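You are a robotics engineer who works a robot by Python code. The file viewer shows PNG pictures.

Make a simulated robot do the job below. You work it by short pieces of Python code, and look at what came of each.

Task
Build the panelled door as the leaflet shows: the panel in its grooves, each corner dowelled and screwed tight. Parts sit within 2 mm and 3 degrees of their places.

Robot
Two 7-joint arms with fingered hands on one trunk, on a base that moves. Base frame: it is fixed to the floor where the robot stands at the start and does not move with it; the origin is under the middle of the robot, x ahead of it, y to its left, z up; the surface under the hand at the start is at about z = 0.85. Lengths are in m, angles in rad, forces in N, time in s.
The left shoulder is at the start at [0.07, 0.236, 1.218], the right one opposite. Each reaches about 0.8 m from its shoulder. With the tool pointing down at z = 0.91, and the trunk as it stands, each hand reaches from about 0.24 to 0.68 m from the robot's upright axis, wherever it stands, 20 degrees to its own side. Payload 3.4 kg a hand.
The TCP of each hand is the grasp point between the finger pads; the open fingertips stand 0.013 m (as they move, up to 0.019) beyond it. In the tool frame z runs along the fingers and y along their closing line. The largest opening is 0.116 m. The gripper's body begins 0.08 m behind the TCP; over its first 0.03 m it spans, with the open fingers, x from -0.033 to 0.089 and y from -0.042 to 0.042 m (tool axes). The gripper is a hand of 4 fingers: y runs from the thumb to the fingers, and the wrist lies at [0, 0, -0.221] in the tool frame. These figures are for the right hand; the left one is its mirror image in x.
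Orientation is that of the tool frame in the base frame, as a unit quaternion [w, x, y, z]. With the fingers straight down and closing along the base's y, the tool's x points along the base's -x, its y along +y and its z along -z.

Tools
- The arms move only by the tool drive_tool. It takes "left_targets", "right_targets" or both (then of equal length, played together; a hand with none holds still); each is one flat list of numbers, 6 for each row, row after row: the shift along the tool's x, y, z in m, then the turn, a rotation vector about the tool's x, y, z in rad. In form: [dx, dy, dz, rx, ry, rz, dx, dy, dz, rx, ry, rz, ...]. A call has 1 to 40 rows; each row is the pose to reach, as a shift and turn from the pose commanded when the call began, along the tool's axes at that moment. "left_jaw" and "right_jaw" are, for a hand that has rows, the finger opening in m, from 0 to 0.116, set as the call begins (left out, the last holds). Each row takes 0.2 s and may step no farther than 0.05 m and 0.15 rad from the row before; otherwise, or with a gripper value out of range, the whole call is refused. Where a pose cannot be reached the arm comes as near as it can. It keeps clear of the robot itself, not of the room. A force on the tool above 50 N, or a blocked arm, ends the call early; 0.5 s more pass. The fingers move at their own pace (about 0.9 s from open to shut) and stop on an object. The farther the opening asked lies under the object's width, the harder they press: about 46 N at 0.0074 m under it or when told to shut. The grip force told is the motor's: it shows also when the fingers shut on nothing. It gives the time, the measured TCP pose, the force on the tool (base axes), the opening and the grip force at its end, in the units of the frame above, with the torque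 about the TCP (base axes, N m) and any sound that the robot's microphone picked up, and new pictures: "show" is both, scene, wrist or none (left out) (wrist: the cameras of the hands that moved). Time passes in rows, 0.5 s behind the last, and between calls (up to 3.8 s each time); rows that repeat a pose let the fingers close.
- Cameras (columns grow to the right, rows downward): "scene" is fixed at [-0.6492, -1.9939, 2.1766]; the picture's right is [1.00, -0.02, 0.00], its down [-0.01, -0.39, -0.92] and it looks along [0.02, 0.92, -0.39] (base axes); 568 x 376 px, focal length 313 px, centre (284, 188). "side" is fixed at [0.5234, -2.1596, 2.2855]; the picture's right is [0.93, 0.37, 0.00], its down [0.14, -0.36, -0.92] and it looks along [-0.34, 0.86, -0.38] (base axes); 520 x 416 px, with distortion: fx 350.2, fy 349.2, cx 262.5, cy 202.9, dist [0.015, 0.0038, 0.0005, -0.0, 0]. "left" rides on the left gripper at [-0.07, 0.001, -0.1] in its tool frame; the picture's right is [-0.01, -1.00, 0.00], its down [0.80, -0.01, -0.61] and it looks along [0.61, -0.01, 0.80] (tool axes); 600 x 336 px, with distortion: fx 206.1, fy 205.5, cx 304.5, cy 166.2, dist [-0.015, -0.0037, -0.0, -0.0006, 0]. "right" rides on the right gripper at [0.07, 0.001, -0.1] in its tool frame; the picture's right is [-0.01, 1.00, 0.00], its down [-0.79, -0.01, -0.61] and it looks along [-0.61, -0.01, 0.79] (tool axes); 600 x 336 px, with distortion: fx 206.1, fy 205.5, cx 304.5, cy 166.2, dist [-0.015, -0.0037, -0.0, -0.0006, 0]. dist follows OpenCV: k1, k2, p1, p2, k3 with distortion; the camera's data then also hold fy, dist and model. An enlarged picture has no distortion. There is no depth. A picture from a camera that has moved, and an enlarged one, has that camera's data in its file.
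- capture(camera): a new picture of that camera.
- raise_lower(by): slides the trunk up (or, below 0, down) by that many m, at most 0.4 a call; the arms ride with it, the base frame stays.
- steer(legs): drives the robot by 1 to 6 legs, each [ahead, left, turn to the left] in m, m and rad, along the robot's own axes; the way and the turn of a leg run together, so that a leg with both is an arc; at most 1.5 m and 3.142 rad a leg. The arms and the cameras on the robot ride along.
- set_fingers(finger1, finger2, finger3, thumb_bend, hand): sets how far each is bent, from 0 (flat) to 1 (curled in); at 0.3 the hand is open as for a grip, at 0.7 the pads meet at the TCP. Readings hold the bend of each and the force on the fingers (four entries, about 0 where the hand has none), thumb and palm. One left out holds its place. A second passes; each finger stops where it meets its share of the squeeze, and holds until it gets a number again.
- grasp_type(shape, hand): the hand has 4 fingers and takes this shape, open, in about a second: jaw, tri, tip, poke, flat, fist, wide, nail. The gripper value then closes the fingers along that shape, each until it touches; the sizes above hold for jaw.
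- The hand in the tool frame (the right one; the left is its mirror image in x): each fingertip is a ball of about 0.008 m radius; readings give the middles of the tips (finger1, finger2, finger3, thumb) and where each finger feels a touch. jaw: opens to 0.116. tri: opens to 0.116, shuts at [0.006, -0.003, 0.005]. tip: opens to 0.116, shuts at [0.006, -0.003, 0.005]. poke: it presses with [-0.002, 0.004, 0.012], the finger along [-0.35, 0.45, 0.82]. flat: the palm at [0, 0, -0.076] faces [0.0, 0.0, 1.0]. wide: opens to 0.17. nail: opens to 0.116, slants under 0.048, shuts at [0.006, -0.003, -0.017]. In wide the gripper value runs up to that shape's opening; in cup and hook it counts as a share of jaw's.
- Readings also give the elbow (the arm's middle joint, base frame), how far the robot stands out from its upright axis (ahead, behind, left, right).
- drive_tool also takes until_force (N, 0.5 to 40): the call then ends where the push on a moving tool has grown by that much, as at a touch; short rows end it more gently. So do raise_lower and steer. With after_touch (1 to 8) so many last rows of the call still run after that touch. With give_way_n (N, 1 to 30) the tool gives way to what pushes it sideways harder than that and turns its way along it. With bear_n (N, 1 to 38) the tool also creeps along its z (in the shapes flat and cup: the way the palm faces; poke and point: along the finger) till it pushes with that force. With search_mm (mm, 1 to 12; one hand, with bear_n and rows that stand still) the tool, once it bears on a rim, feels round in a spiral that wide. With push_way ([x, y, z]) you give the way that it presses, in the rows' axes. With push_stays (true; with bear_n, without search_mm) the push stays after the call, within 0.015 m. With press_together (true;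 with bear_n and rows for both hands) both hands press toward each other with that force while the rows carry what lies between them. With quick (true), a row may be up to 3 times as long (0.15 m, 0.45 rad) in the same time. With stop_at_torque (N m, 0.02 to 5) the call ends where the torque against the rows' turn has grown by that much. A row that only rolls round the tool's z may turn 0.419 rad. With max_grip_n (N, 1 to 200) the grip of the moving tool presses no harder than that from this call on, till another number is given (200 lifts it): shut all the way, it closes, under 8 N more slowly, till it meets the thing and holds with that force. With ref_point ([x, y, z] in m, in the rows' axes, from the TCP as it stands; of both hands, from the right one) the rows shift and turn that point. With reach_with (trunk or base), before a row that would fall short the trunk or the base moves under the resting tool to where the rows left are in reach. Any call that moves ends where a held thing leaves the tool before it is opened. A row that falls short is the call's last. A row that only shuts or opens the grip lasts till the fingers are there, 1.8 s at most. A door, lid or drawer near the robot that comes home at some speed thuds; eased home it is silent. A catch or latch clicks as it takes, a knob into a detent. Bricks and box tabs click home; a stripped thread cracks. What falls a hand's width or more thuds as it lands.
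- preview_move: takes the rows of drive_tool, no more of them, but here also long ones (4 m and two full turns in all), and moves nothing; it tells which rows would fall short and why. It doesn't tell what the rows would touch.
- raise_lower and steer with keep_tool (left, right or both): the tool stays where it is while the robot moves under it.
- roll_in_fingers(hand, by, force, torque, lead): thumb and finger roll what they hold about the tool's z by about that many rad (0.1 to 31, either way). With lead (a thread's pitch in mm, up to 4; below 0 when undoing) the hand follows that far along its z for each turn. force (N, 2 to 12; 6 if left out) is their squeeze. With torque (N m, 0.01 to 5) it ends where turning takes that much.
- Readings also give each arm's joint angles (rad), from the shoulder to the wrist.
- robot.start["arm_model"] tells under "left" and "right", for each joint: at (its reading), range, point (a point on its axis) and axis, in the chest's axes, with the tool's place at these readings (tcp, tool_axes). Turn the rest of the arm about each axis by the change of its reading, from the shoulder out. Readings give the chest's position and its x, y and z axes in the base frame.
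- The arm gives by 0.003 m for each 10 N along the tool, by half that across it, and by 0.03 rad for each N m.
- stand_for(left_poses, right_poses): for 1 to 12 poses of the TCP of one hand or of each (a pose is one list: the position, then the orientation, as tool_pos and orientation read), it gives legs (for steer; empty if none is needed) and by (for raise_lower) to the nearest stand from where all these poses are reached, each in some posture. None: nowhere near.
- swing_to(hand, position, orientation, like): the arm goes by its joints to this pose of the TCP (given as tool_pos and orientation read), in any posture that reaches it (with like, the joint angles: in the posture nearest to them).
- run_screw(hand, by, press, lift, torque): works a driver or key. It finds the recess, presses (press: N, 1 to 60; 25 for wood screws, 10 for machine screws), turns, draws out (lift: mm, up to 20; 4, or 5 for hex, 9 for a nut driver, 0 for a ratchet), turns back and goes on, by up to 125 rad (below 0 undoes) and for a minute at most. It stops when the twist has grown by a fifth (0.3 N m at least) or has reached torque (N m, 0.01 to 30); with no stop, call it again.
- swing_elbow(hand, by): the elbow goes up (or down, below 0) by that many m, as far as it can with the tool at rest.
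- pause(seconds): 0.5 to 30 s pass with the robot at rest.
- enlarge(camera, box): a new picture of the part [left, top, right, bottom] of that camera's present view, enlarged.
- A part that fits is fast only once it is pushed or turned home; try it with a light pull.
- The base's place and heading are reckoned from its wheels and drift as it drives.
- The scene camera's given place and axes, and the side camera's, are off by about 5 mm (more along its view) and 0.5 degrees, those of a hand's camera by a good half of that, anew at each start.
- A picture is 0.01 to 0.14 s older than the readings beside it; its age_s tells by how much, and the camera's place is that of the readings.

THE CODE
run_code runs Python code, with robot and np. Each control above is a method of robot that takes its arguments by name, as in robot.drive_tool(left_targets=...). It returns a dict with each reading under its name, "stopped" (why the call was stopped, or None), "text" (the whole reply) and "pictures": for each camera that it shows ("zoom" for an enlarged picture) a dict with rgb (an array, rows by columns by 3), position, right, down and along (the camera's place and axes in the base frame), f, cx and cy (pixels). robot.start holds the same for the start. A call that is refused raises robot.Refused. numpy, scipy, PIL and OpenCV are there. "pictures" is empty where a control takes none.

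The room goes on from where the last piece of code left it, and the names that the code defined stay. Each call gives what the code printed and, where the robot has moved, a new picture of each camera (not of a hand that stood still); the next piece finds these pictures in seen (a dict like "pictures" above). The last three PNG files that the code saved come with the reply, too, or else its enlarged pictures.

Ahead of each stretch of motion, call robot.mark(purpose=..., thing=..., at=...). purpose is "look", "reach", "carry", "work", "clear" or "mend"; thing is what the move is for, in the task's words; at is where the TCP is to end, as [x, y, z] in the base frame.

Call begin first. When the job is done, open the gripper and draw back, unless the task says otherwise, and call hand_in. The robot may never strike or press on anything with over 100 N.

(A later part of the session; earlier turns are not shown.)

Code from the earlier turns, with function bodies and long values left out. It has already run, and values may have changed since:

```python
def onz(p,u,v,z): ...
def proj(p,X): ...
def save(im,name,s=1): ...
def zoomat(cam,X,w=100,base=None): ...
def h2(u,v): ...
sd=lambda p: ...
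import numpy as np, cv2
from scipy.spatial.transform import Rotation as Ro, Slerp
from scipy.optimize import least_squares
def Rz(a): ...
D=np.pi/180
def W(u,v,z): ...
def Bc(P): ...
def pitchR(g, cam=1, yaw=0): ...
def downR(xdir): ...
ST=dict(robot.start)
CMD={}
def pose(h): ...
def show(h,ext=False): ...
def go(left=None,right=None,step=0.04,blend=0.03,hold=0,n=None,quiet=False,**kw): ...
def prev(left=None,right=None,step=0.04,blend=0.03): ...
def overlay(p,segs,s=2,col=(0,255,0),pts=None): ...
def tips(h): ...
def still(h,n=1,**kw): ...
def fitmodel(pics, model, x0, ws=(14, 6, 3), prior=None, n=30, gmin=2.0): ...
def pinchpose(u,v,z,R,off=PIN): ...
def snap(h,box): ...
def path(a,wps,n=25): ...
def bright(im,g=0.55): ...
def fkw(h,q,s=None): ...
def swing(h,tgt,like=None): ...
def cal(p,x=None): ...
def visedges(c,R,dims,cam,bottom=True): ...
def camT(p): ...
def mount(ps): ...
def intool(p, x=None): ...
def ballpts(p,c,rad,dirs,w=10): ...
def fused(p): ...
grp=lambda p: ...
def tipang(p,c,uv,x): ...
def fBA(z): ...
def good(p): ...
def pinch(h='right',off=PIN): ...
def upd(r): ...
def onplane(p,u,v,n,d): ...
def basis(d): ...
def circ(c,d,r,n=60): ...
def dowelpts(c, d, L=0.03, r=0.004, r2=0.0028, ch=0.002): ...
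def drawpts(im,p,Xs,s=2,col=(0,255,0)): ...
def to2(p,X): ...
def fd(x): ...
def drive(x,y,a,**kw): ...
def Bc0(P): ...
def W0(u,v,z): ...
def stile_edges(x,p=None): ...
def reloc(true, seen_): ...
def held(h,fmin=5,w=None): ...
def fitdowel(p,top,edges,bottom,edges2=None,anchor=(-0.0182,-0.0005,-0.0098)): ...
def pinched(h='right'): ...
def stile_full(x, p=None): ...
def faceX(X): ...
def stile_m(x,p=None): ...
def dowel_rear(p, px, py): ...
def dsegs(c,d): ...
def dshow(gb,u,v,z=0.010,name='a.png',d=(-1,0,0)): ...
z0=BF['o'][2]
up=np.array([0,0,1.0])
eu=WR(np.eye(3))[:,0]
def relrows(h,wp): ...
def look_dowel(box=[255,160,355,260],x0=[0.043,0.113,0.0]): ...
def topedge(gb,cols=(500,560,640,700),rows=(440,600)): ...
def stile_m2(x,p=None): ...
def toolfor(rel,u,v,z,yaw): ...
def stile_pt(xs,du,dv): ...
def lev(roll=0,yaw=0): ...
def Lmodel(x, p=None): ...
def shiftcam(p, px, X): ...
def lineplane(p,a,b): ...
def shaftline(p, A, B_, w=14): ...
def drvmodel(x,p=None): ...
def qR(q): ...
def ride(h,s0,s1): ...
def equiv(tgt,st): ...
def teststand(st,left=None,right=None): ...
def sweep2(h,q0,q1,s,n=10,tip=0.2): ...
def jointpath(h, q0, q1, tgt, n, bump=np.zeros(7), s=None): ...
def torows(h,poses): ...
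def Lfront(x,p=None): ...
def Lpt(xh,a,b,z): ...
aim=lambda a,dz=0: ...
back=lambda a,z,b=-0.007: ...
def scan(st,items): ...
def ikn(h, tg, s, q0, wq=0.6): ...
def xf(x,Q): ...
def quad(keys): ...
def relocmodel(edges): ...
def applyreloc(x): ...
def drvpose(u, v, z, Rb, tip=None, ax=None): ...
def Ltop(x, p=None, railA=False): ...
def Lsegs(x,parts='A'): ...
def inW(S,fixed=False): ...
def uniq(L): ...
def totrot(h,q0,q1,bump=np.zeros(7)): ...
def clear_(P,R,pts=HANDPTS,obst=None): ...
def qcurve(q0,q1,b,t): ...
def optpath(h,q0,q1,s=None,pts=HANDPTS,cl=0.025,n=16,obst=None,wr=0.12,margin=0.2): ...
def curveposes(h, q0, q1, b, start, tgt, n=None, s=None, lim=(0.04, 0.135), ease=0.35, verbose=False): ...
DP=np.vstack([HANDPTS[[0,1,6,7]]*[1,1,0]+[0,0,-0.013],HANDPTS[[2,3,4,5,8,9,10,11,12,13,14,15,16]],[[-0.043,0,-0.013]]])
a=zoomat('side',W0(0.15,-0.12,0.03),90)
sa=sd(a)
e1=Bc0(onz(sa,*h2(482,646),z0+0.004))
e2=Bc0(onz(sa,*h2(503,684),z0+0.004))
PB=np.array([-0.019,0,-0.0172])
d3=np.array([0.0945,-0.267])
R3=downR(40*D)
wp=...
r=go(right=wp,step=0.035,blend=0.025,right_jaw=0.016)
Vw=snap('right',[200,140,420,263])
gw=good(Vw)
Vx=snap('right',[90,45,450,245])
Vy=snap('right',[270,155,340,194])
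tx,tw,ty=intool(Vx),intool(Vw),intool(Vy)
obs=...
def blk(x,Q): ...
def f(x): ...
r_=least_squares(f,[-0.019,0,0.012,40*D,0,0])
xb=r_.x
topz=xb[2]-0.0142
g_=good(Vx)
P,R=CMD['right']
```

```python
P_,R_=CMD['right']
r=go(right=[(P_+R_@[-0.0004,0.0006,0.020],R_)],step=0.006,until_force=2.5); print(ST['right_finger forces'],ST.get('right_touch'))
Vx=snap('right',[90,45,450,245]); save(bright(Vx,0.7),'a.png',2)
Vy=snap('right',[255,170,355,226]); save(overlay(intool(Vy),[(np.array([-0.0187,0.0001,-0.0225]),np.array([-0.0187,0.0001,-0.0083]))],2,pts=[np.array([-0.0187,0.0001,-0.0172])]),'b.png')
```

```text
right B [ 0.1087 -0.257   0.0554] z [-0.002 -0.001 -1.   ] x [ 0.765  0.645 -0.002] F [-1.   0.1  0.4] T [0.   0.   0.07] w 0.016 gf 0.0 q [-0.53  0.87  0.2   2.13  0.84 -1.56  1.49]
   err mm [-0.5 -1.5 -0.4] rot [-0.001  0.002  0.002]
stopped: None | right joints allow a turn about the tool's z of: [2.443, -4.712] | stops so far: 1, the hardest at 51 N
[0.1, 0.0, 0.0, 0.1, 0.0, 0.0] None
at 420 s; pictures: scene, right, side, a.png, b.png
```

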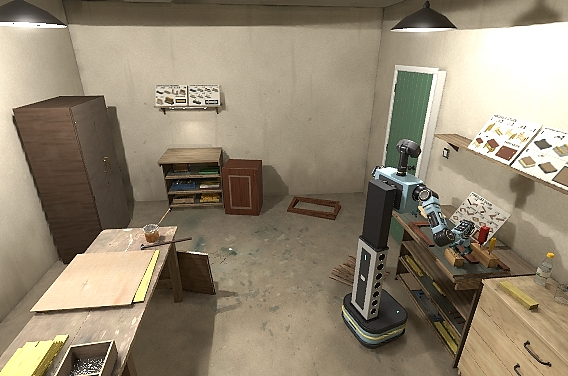

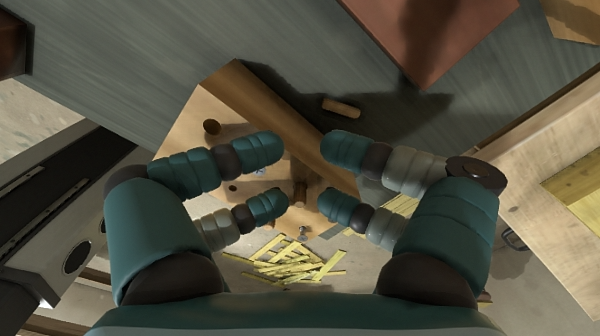

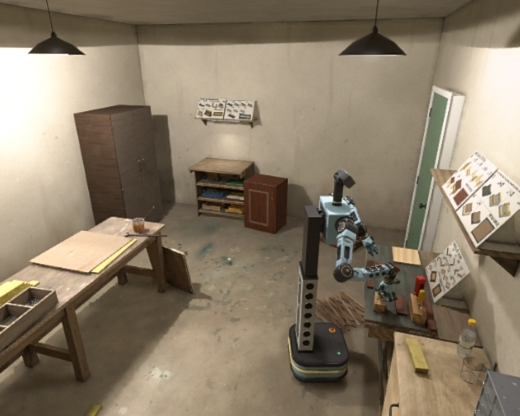

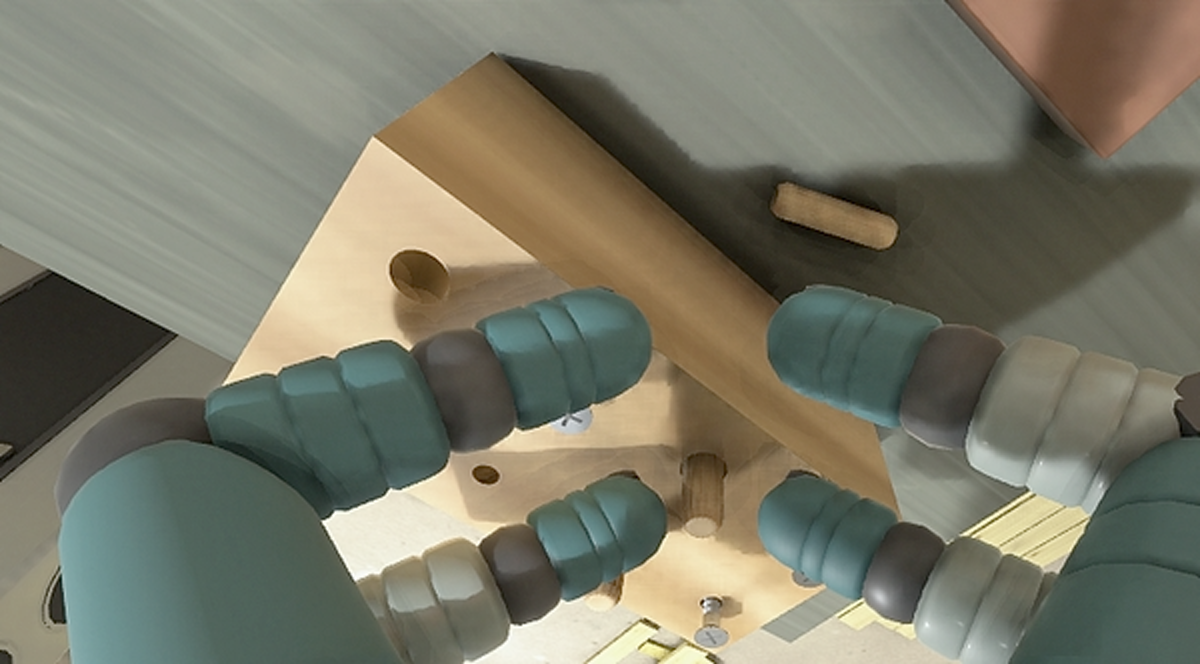

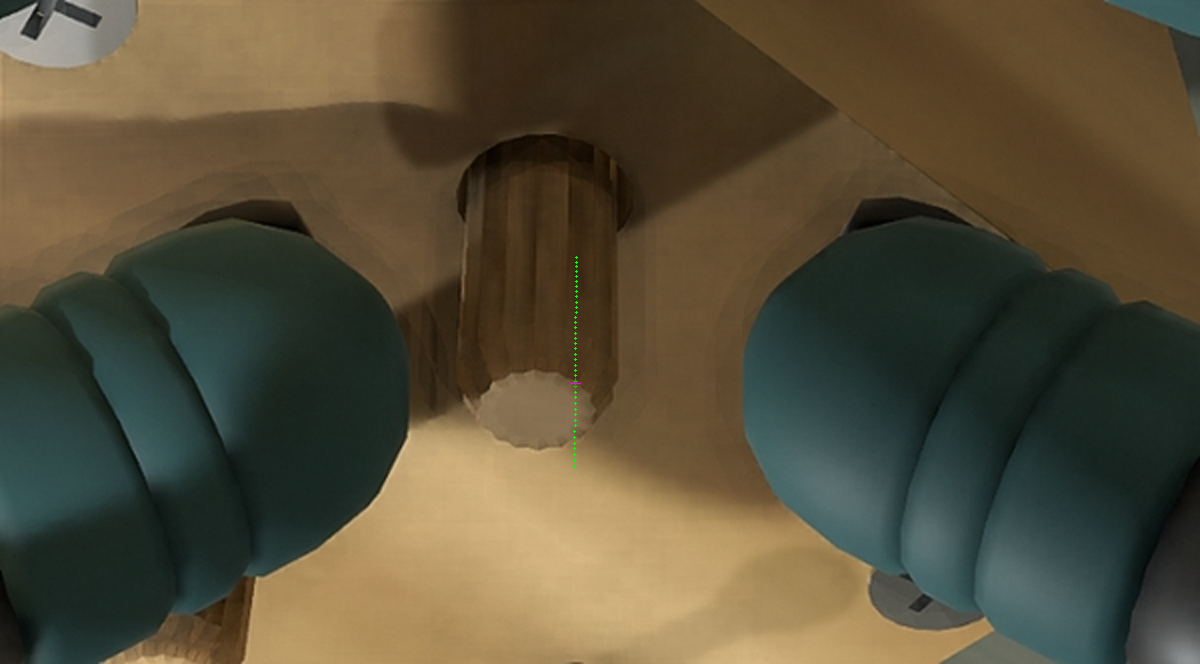

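```python
tx,ty=intool(Vx),intool(Vy)
obs=[(tx,(373.5,136),(0.015,0.075,0)),(tx,(419,276.5),(0,0.06,0)),(tx,(486,474.5),(-0.03,0.03,0)),(tx,(710,604),(-0.03,-0.03,0)),(ty,(545,200),(0,0,0)),(tx,(493,53),(0.015,0.075,-0.061))]
r_=least_squares(f,xb); xb=r_.x; print(xb.round(4),r_.fun.round(1))
print('top',onplane(ty,*h2(536,410),np.array([0,0,1.]),xb[2]-0.0142))
print('width',[np.linalg.norm(onplane(ty,*h2(457,385),np.array([0,0,1.]),zz)-onplane(ty,*h2(619,385),np.array([0,0,1.]),zz)).round(5) for zz in(-0.018,-0.020,-0.022)])
```

```text
[-0.0169 -0.0018 -0.0058  0.7612  0.0005 -0.0018] [-0.4 -0.5  1.5  0.6 -0.6  0.7  1.1  0.  -1.8 -0.4  0.2 -0.4  0.1 -0.2]
top [-0.0175 -0.0018 -0.02  ]
width [np.float64(0.00797), np.float64(0.00778), np.float64(0.00758)]
at 420 s; pictures: none, as the robot has not moved
```

```python
P_,R_=CMD['right']
r=go(right=[(P_+R_@[0.0014,-0.0019,0.0027],R_)],n=1); print(ST['right_finger forces'],ST.get('right_touch'))
Vx=snap('right',[90,45,450,245]); save(bright(Vx,0.7),'a.png',2)
Vy=snap('right',[255,170,355,226]); save(overlay(intool(Vy),[(np.array([-0.0187,0.0001,-0.0225]),np.array([-0.0187,0.0001,-0.0083]))],2,pts=[np.array([-0.0187,0.0001,-0.0172])]),'b.png')
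```

```text
right B [ 0.1092 -0.2537  0.0545] z [-0.004 -0.001 -1.   ] x [ 0.765  0.645 -0.004] F [ 0.   0.2 -1.1] T [ 0.01  0.02 -0.02] w 0.016 gf 0.1 q [-0.52  0.87  0.18  2.13  0.84 -1.56  1.49]
   err mm [ 0.2 -0.6  1.4] rot [-0.001  0.004  0.002]
stopped: None | right joints allow a turn about the tool's z of: [2.443, -4.887] | stops so far: 1, the hardest at 51 N
[0.0, 0.0, 0.0, 0.1, 0.0, 0.1] None
at 421 s; pictures: scene, side, a.png, b.png
```

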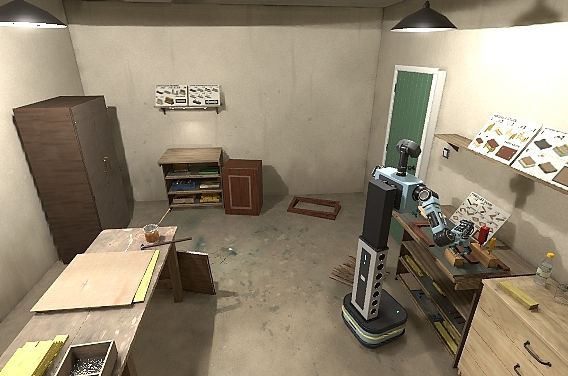

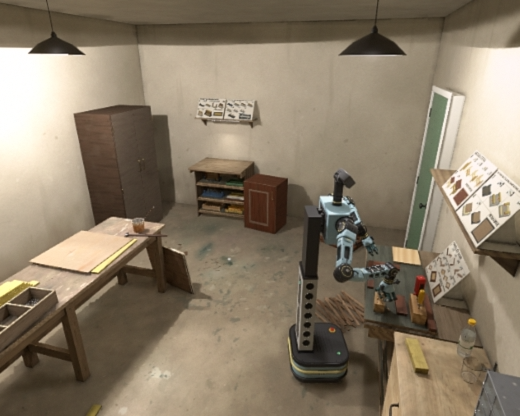

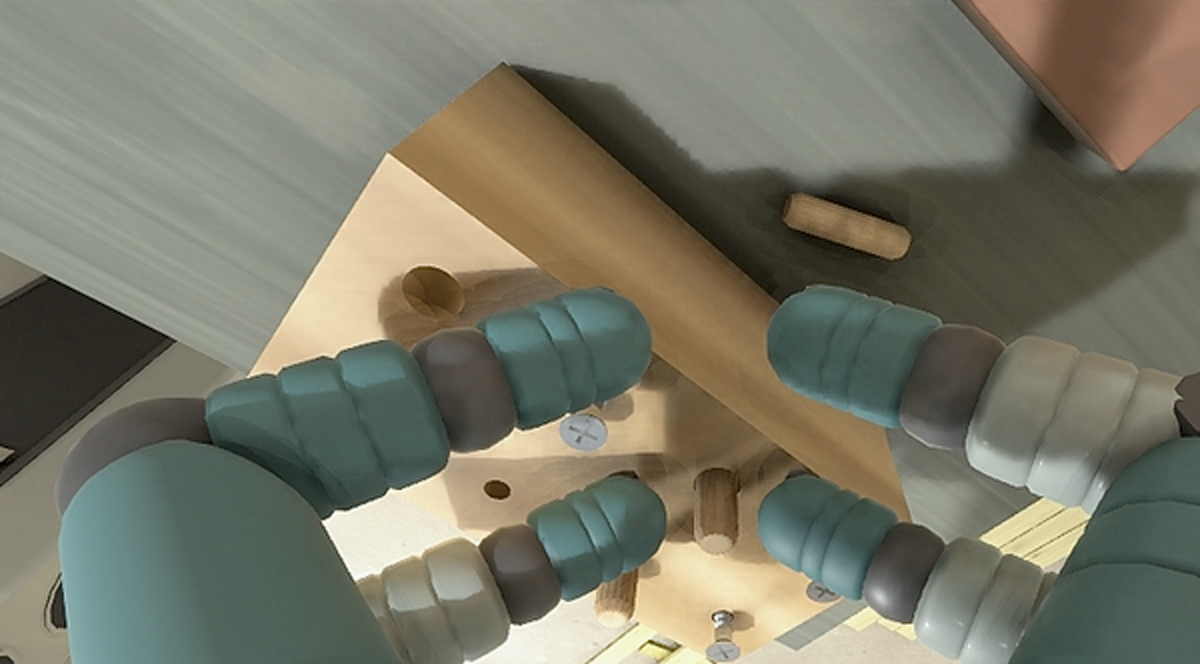

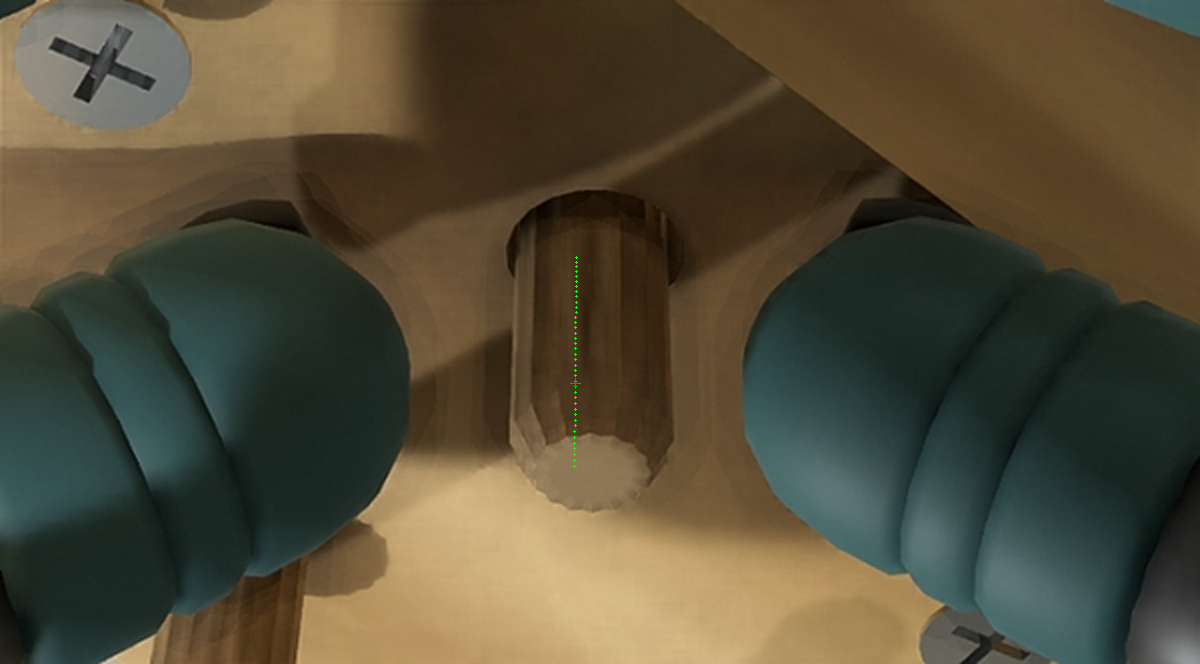

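```python
tx,ty=intool(Vx),intool(Vy)
obs=[(tx,(387,153),(0.015,0.075,0)),(tx,(433,292.5),(0,0.06,0)),(tx,(497,489.5),(-0.03,0.03,0)),(tx,(723,618),(-0.03,-0.03,0)),(ty,(595,256),(0,0,0)),(tx,(504,63),(0.015,0.075,-0.061))]
r_=least_squares(f,xb); xb=r_.x; print(xb.round(4),r_.fun.round(1))
tp=onplane(ty,*h2(591,472),np.array([0,0,1.]),xb[2]-0.0142); print('top',tp)
assert abs(tp[0]+0.0187)<0.0013
robot.mark(purpose='reach',thing='dowel for the right corner',at=list(CMD['right'][0]))
r=still('right',5,right_jaw=0.0,max_grip_n=2); print(ST.get('right_touch'),ST['time_s'])
ims=[bright(snap('right',[280,182,330,222]),0.6)]
for i in range(2):
    r=upd(robot.pause(seconds=1.5)); print(ST['time_s'],ST.get('right_touch'),ST['right_fingertips'][1:3],ST['right_finger forces'],ST['right_grip_width'],ST['right_mean force'])
    ims.append(bright(snap('right',[280,182,330,222]),0.6))
save(np.hstack(ims),'a.png')
```

```text
[-0.0182  0.0009 -0.0087  0.7579 -0.003  -0.002 ] [ 0.1 -0.9  0.1  1.1  0.6  0.8  0.2 -0.1 -1.2 -0.6  0.3 -0.2 -0.3 -0.2]
top [-0.0187  0.0009 -0.0229]
right B [ 0.1093 -0.2538  0.0546] z [-0.004 -0.001 -1.   ] x [ 0.765  0.645 -0.004] F [ 0.5 -0.9  1.4] T [-0.   -0.01  0.03] w 0.0012 gf 2.2 q [-0.52  0.87  0.18  2.13  0.84 -1.56  1.49]
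   tips [[0.0191, 0.0064, -0.0181], [-0.019, 0.0095, -0.0173], [-0.0194, -0.0101, -0.0175], [0.0198, -0.0064, -0.0186]] bend [0.75, 0.74, 0.74, 0.53] ff [0.0, 2.4, 2.1, 0.0, 0.0, 0.0]
stopped: None | right joints allow a turn about the tool's z of: [2.443, -4.887] | stops so far: 1, the hardest at 51 N
[None, [-0.0193, 0.0039, -0.0157], [-0.0198, -0.0034, -0.0167], None] 422.7
424.2 [None, [-0.0201, 0.004, -0.0165], [-0.0195, -0.0039, -0.0156], None] [[-0.019, 0.0095, -0.0173], [-0.0194, -0.0101, -0.0175]] [0.0, 2.4, 2.1, 0.0, 0.0, 0.0] 0.0012 [0.24, 0.04, 0.14]
425.8 [None, [-0.0201, 0.0038, -0.0156], [-0.0195, -0.0046, -0.0159], None] [[-0.019, 0.0095, -0.0173], [-0.0194, -0.0101, -0.0175]] [0.0, 2.4, 2.1, 0.1, 0.1, 0.1] 0.0012 [0.61, -0.24, 0.24]
at 426 s; pictures: scene, right, side, a.png
```

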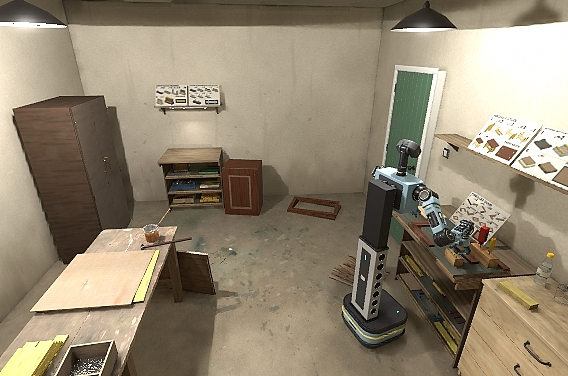

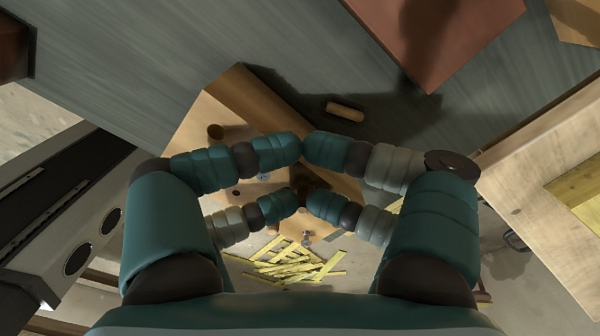

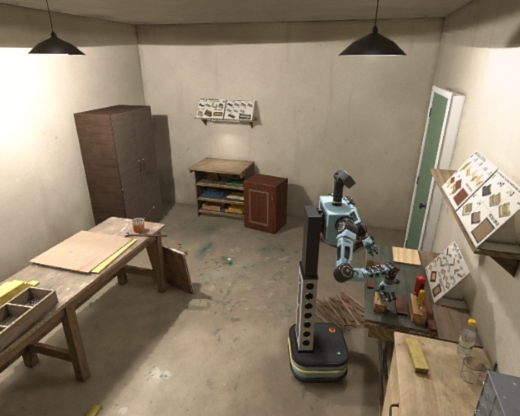

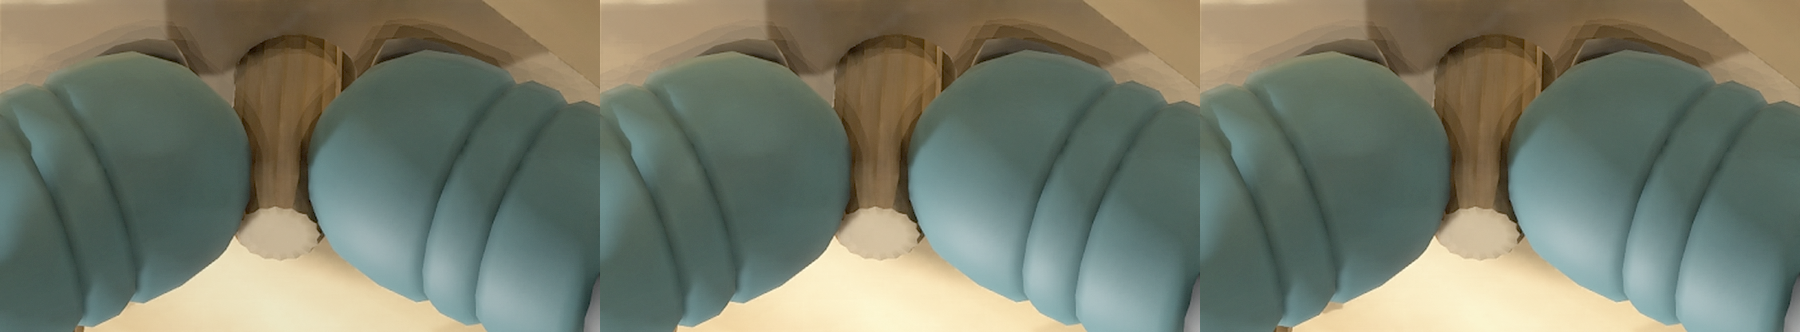

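```python
PBc=np.array([-0.0195,0,-0.016]); VH=-0.0335
P_,R_=CMD['right']; lift1=(P_+0.033*up,R_)
def lp(u,z,g,v=VH): return pinchpose(u,v,z,pitchR(g*D,1,0),PBc)
carry=[pinchpose(0.095,-0.15,0.10,pitchR(12*D,1,22*D),PBc),lp(0.080,0.06,35,-0.05),lp(0.079,0.026,35)]
arc=[lp(0.079,0.0215,35),lp(0.0775,0.0192,33),lp(0.075,0.0168,27),lp(0.073,0.0145,20),lp(0.0715,0.0125,13),lp(0.0705,0.011,6),lp(0.070,0.010,0)]
save_cmd=CMD['right']; CMD['right']=lift1
pc=path(lift1,carry,12); CMD['right']=save_cmd
r=robot.preview_move(right_targets=torows('right',[lift1]+pc+arc)); print(r['text'][:200]); assert r['text'].startswith('every row is in reach')
print([round(clear_(P,R,np.vstack([DP[:-1],[[-0.019,0,0.008]]])),3) for P,R in pc])
robot.mark(purpose='carry',thing='dowel to the right corner',at=list(arc[-1][0]))
r=go(right=[lift1],n=3); show('right',1); print(ST.get('right_touch'))
Vl=snap('right',[255,150,355,226])
if min(ST['right_finger forces'][1:3])>1:
    r=upd(robot.drive_tool(right_targets=torows('right',pc))); CMD['right']=pc[-1]; show('right',1); print(r['stopped'],pinch('right',PBc),ST.get('right_touch'))
    Vm=snap('right',[255,150,355,226])
    if min(ST['right_finger forces'][1:3])>1 and not r['stopped']:
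        r=upd(robot.drive_tool(right_targets=torows('right',arc))); CMD['right']=arc[-1]; show('right',1); print(r['stopped'],pinch('right',PBc),ST.get('right_touch'))
    save(np.hstack([bright(Vl,0.6),bright(Vm,0.6)]),'b.png')
Va=snap('right',[235,130,375,260]); save(bright(Va,0.6),'a.png',2)
```

```text
right max step 0.033 0.122
every row is in reach
right fingertips at the last pose, as now bent (base frame): [[0.547, -0.026, 0.884], [0.509, -0.033, 0.883], [0.507, -0.013, 0.883], [0.545, -0.012, 0.884]]
[np.float64(-0.0), np.float64(-0.001), np.float64(0.004), np.float64(0.021), np.float64(0.036), np.float64(0.033), np.float64(0.031), np.float64(0.036), np.float64(0.03), np.float64(0.023), np.float64(0.01), np.float64(-0.013)]
right B [ 0.1085 -0.2535  0.086 ] z [-0.002 -0.001 -1.   ] x [ 0.765  0.645 -0.002] F [ 0.6 -0.4  0.1] T [-0.04 -0.01  0.  ] w 0.0003 gf 2.1 q [-0.55  0.91  0.28  2.21  0.91 -1.63  1.52]
   err mm [-0.4 -0.3 -0.1] rot [-0.001  0.002  0.002]
stopped: None | right joints allow a turn about the tool's z of: [1.92, -4.712] | stops so far: 1, the hardest at 51 N
right B [ 0.1085 -0.2535  0.086 ] z [-0.002 -0.001 -1.   ] x [ 0.765  0.645 -0.002] F [ 0.6 -0.4  0.1] T [-0.04 -0.01  0.  ] w 0.0003 gf 2.1 q [-0.55  0.91  0.28  2.21  0.91 -1.63  1.52]
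   tips [[0.0191, 0.0064, -0.0181], [-0.0192, 0.0081, -0.0171], [-0.0194, -0.0073, -0.0175], [0.0198, -0.0064, -0.0186]] bend [0.75, 0.75, 0.76, 0.54] ff [0.0, 0.0, 0.0, 0.1, 0.0, 0.1]
None
at 427 s; pictures: scene, right, side, a.png
```

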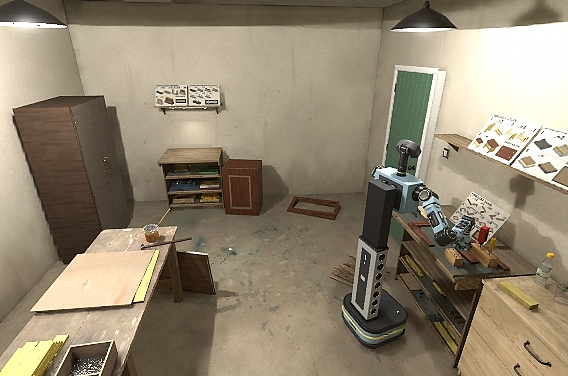

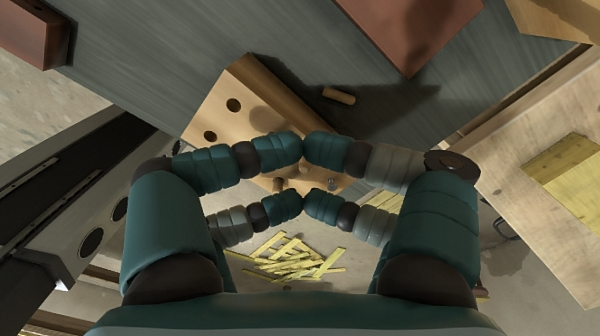

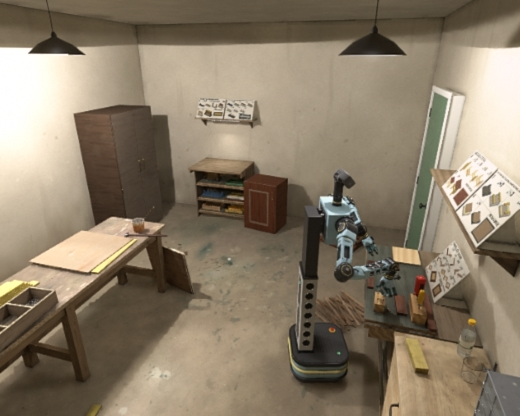

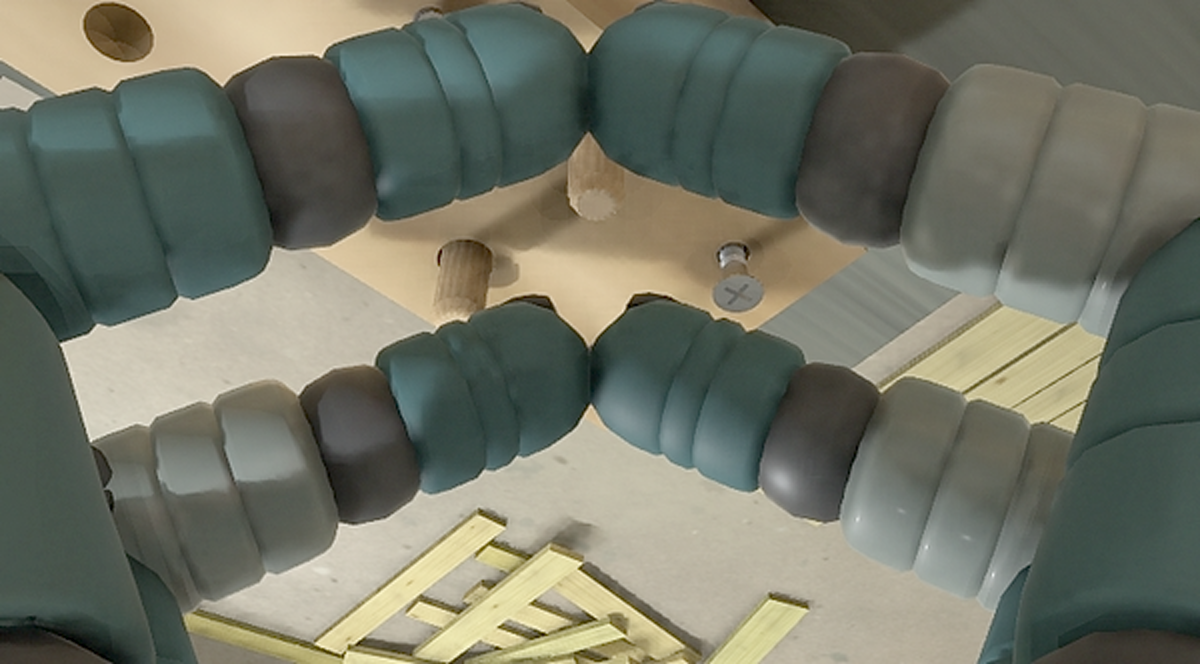

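```python
Vx=snap('right',[90,45,450,245]); save(bright(Vx,0.7),'a.png',2); save(bright(Vl,0.6),'b.png',2)
```

```text
at 427 s; pictures: a.png, b.png
```

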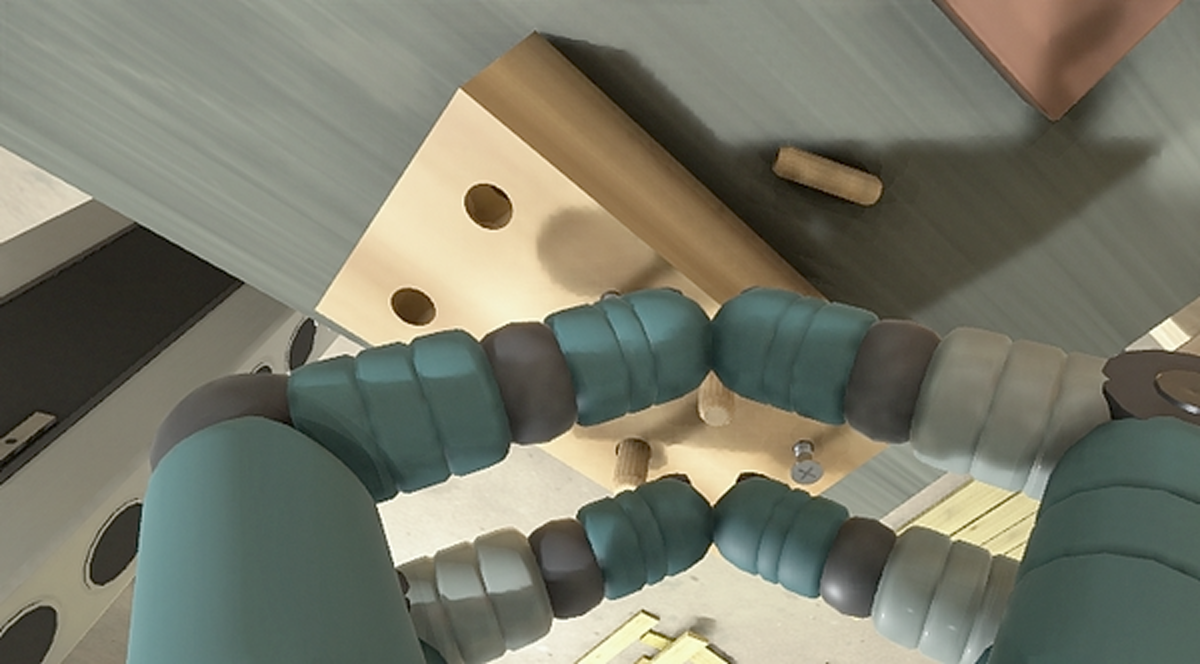

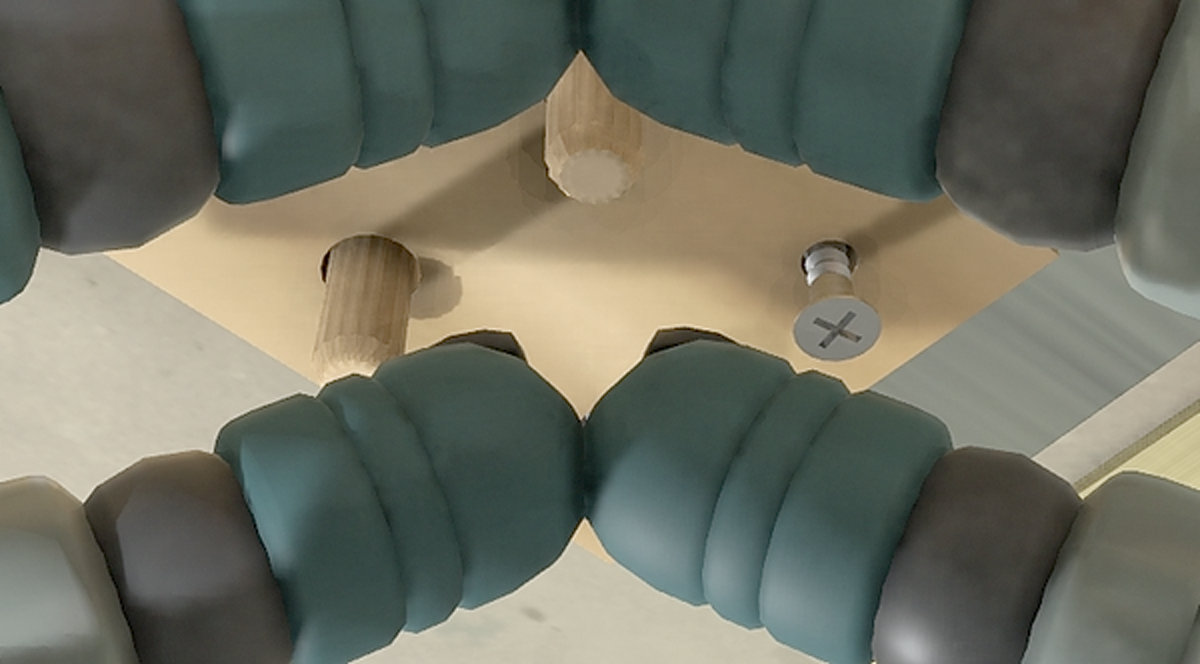

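```python
tx,tl=intool(Vx),intool(Vl)
obs=[(tx,(459.5,88.5),(0.015,0.075,0)),(tx,(488,206.5),(0,0.06,0)),(tx,(412.5,307),(-0.03,0.06,0)),(tx,(317,307),(-0.045,0.075,0)),(tl,(371,268),(-0.03,0,0)),(tl,(829,261),(0,-0.03,0)),(tl,(1058,254),(0.015,-0.045,0)),(tx,(536,32),(0.015,0.075,-0.061))]
r_=least_squares(f,xb); xb=r_.x; print(xb.round(4),r_.fun.round(1))
tp=onplane(tl,*h2(594,176),np.array([0,0,1.]),xb[2]-0.0142); print('top',tp)
t_=intool(Vy); 
p=intool(snap('right',[280,182,330,222]))
print('while pinched: top',onplane(p,277,233,np.array([0,0,1.]),-0.0229),'hole',onplane(p,296,75,np.array([0,0,1.]),-0.0087))
```

```text
[-0.0172  0.0005  0.0248  0.7572 -0.0047 -0.0023] [-0.9 -1.1  0.6 -0.1  2.5 -1.2 -0.8  2.9 -1.   0.9 -1.2 -0.8 -0.2  0.3  0.9 -0.6 -0.5 -0.2]
top [-0.0167  0.0009  0.0106]
while pinched: top [-0.0189 -0.0002 -0.0229] hole [-0.0178  0.0011 -0.0087]
at 427 s; pictures: 761_zoom.png
```

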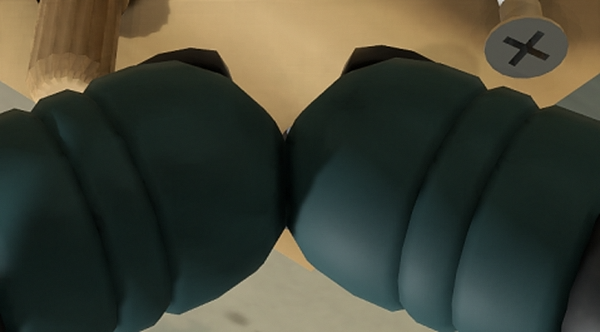

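```python
def blockfit(x0,boxes=([90,45,450,245],)):
    # edge fit of the block in the tool frame
    ps=[intool(snap('right',b_)) for b_ in boxes]
    def m(x,p=None):
        xx=np.r_[x,x0[4:6]]; q=lambda *Q: blk(xx,Q)
        S=[(q(0.015,0.073,0),q(0.015,0.035,0)),(q(0.013,0.075,0),q(-0.035,0.075,0)),(q(0.015,0.075,-0.061),q(0.015,0.0,-0.061)),(q(0.015,0.075,-0.003),q(0.015,0.075,-0.058))]
        c_=np.linspace(0,2*np.pi,9); S+=[(q(0.0046*np.cos(a_),0.06+0.0046*np.sin(a_),0),q(0.0046*np.cos(b_),0.06+0.0046*np.sin(b_),0)) for a_,b_ in zip(c_,c_[1:])]
        return S
    x=fitmodel(ps,m,x0[:4],ws=(10,5,2)); save(overlay(ps[0],m(x),2),'c.png'); return np.r_[x,x0[4:6]]
P_,R_=CMD['right']
robot.mark(purpose='mend',thing='dowel for the right corner, slipped from the pinch',at=list(P_-0.023*up))
r=go(right=[(P_+R_@[0.0018,0.0004,0.0232],R_)],n=4,right_jaw=0.013,max_grip_n=12); print(ST['right_finger forces'],ST.get('right_touch'),ST['right_fingertips'])
Vx=snap('right',[90,45,450,245]); save(bright(Vx,0.7),'a.png',2)
Vy=snap('right',[255,160,355,216]); save(overlay(intool(Vy),[(np.array([-0.0187,0.0001,-0.0125]),np.array([-0.0187,0.0001,0.0017]))],2),'b.png')
```

```text
right B [ 0.1108 -0.2556  0.0619] z [-0.004 -0.001 -1.   ] x [ 0.765  0.645 -0.004] F [-0.3  0.3  0.3] T [-0.01  0.    0.  ] w 0.0137 gf 0.1 q [-0.52  0.9   0.2   2.15  0.87 -1.57  1.51]
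   err mm [ 0.2 -3.3 -1. ] rot [-0.001  0.004  0.002]
stopped: None | right joints allow a turn about the tool's z of: [2.443, -4.712] | stops so far: 1, the hardest at 51 N
[0.1, 0.1, 0.0, 0.1, 0.0, 0.1] None [[0.0188, 0.0146, -0.017], [-0.0189, 0.0154, -0.018], [-0.0191, -0.0151, -0.0177], [0.0187, -0.0144, -0.0178]]
at 429 s; pictures: scene, right, side, a.png, b.png
```

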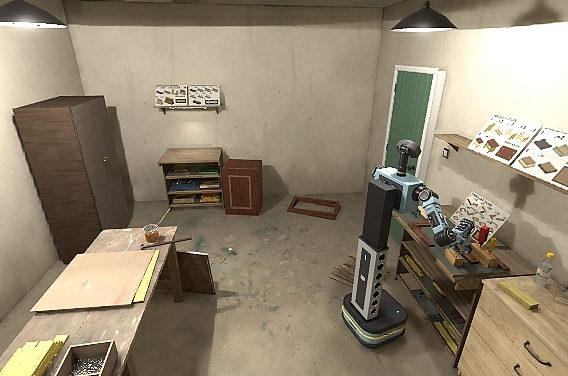

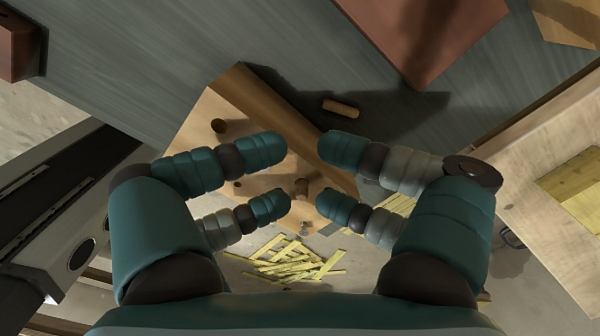

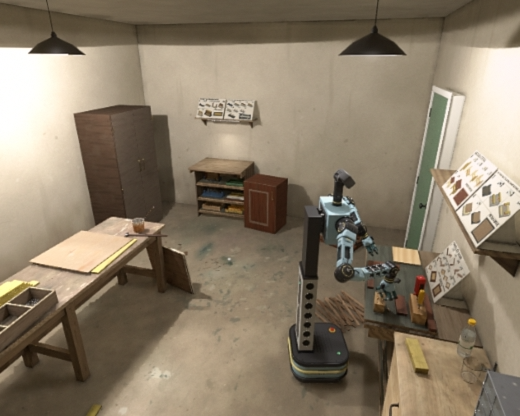

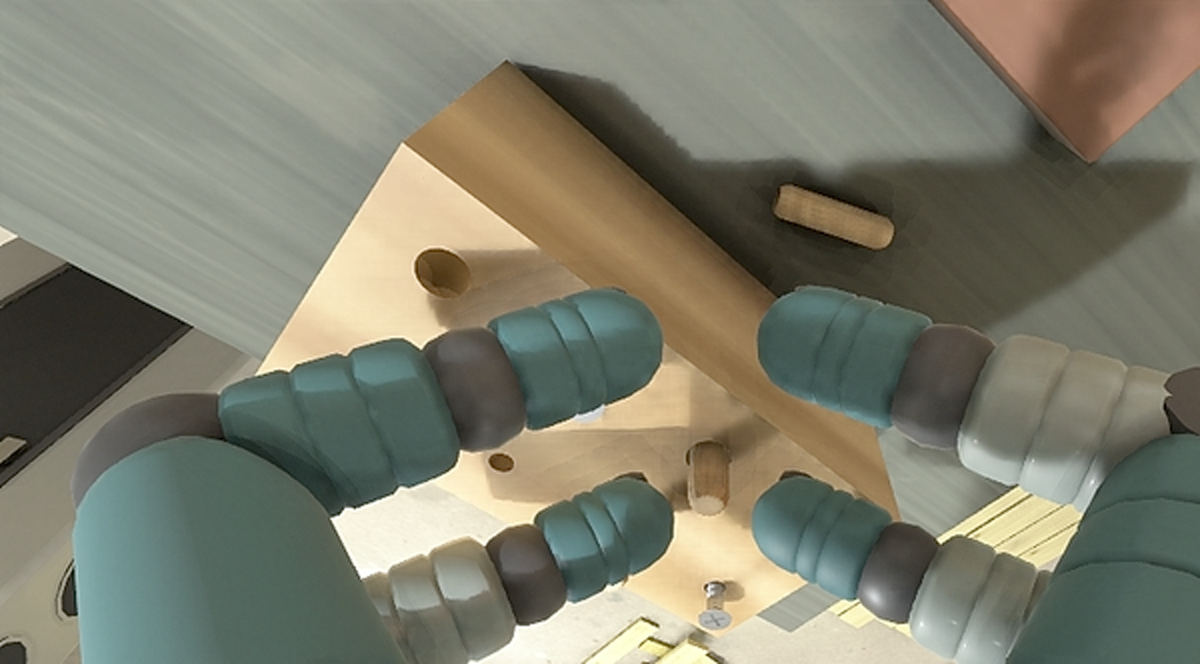

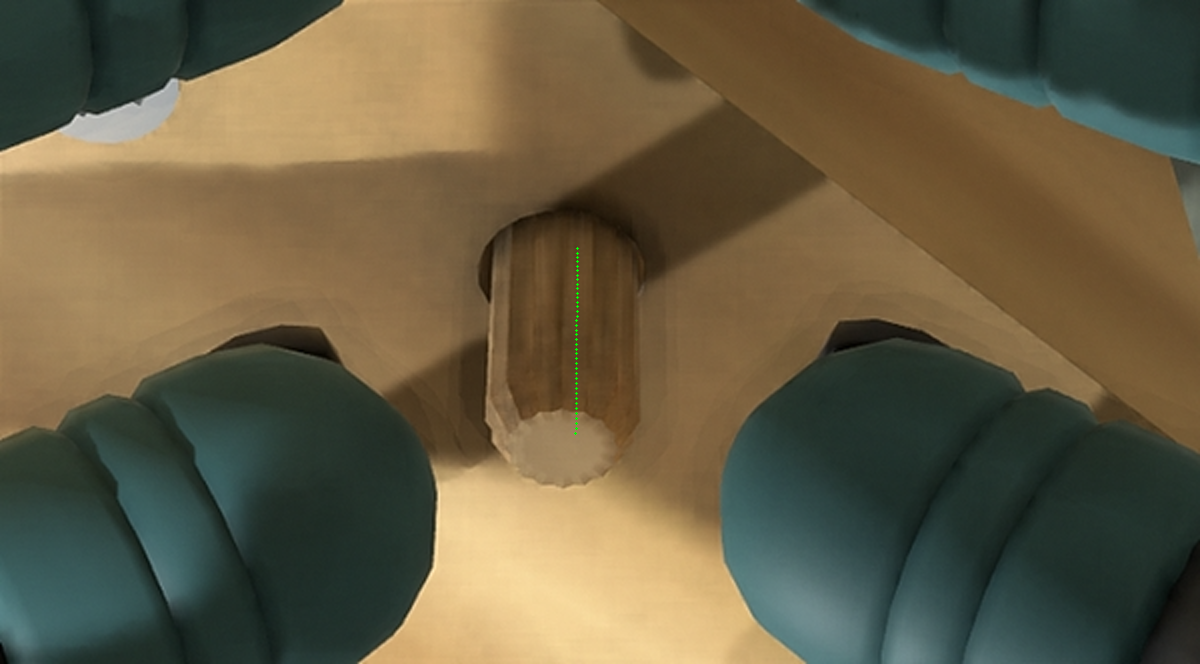

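```python
tx,ty=intool(Vx),intool(Vy)
obs=[(tx,(402,142),(0.015,0.075,0)),(tx,(442.5,273),(0,0.06,0)),(tx,(501,462.5),(-0.03,0.03,0)),(tx,(714,588),(-0.03,-0.03,0)),(ty,(562,273),(0,0,0)),(tx,(507,61),(0.015,0.075,-0.061))]
r_=least_squares(f,xb); xb=r_.x; print(xb.round(4),r_.fun.round(1))
tp=onplane(ty,*h2(562,449),np.array([0,0,1.]),xb[2]-0.0142); print('top',tp)
print('nail corners',onplane(ty,*h2(322,327),np.array([0,0,1.]),-0.009),onplane(ty,*h2(839,321),np.array([0,0,1.]),-0.009))
```

```text
[-0.0195 -0.001   0.0006  0.7601  0.0003 -0.0025] [ 0.2 -0.5  0.4  0.8  0.   0.1  1.   0.3 -1.6 -0.3 -0.  -0.4  0.  -0.2]
top [-0.0187 -0.0006 -0.0136]
nail corners [-0.0145 -0.0129 -0.009 ] [-0.0142  0.0136 -0.009 ]
at 429 s; pictures: none, as the robot has not moved
```

```python
r=still('right',4,right_jaw=0.0,max_grip_n=8); print(ST.get('right_touch'),ST['time_s'],ST['right_mean force'])
box=[275,160,335,215]
ims=[bright(snap('right',box),0.6)]
P_,R_=CMD['right']
r=go(right=[(P_+0.009*up,R_)],n=1); show('right',1); print(ST.get('right_touch'),ST['time_s'])
ims.append(bright(snap('right',box),0.6))
r=upd(robot.pause(seconds=2)); print(ST['time_s'],ST.get('right_touch'),ST['right_fingertips'][1:3],ST['right_finger forces'],ST['right_mean force'])
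ims.append(bright(snap('right',box),0.6))
save(np.hstack(ims),'a.png'); save(zoomat('side',W0(0.095,-0.267,0.07),24),'b.png',2)
```

```text
right B [ 0.1107 -0.2555  0.0624] z [-0.004 -0.001 -1.   ] x [ 0.765  0.645 -0.004] F [0.3 0.1 1.1] T [ 0.01 -0.01  0.03] w 0.0002 gf 8.2 q [-0.52  0.9   0.2   2.15  0.87 -1.57  1.51]
   tips [[0.0193, 0.0058, -0.0185], [-0.0197, 0.0045, -0.0179], [-0.0187, -0.0068, -0.0174], [0.0188, -0.0052, -0.0189]] bend [0.76, 0.77, 0.76, 0.56] ff [0.0, 6.1, 5.8, 0.0, 0.0, 0.0]
stopped: None | right joints allow a turn about the tool's z of: [2.443, -4.712] | stops so far: 1, the hardest at 51 N
[None, [-0.0201, 0.0011, -0.0116], [-0.0209, -0.002, -0.0116], None] 430.2 [0.22, -0.16, 0.33]
right B [ 0.1097 -0.2546  0.072 ] z [-0.002 -0.001 -1.   ] x [ 0.765  0.645 -0.002] F [-0.4 -0.7  0.6] T [-0.03 -0.01  0.01] w 0.0002 gf 8.0 q [-0.53  0.9   0.23  2.17  0.88 -1.59  1.51]
   err mm [-0.9 -2.3  0.1] rot [-0.001  0.002  0.002]
stopped: None | right joints allow a turn about the tool's z of: [2.269, -4.712] | stops so far: 1, the hardest at 51 N
right B [ 0.1097 -0.2546  0.072 ] z [-0.002 -0.001 -1.   ] x [ 0.765  0.645 -0.002] F [-0.4 -0.7  0.6] T [-0.03 -0.01  0.01] w 0.0002 gf 8.0 q [-0.53  0.9   0.23  2.17  0.88 -1.59  1.51]
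   tips [[0.0193, 0.0058, -0.0185], [-0.0197, 0.0045, -0.0179], [-0.0187, -0.0068, -0.0174], [0.0188, -0.0052, -0.0189]] bend [0.76, 0.77, 0.76, 0.56] ff [0.1, 6.1, 6.1, 0.0, 0.0, 0.0]
[None, [-0.0196, 0.001, -0.0121], [-0.0203, -0.0019, -0.0128], None] 431.0
433.1 None [[-0.0197, 0.0045, -0.0179], [-0.0192, -0.0058, -0.018]] [0.0, 0.0, 0.1, 0.0, 0.0, 0.0] [-0.07, -0.04, 0.01]
at 433 s; pictures: scene, right, side, a.png, b.png
```

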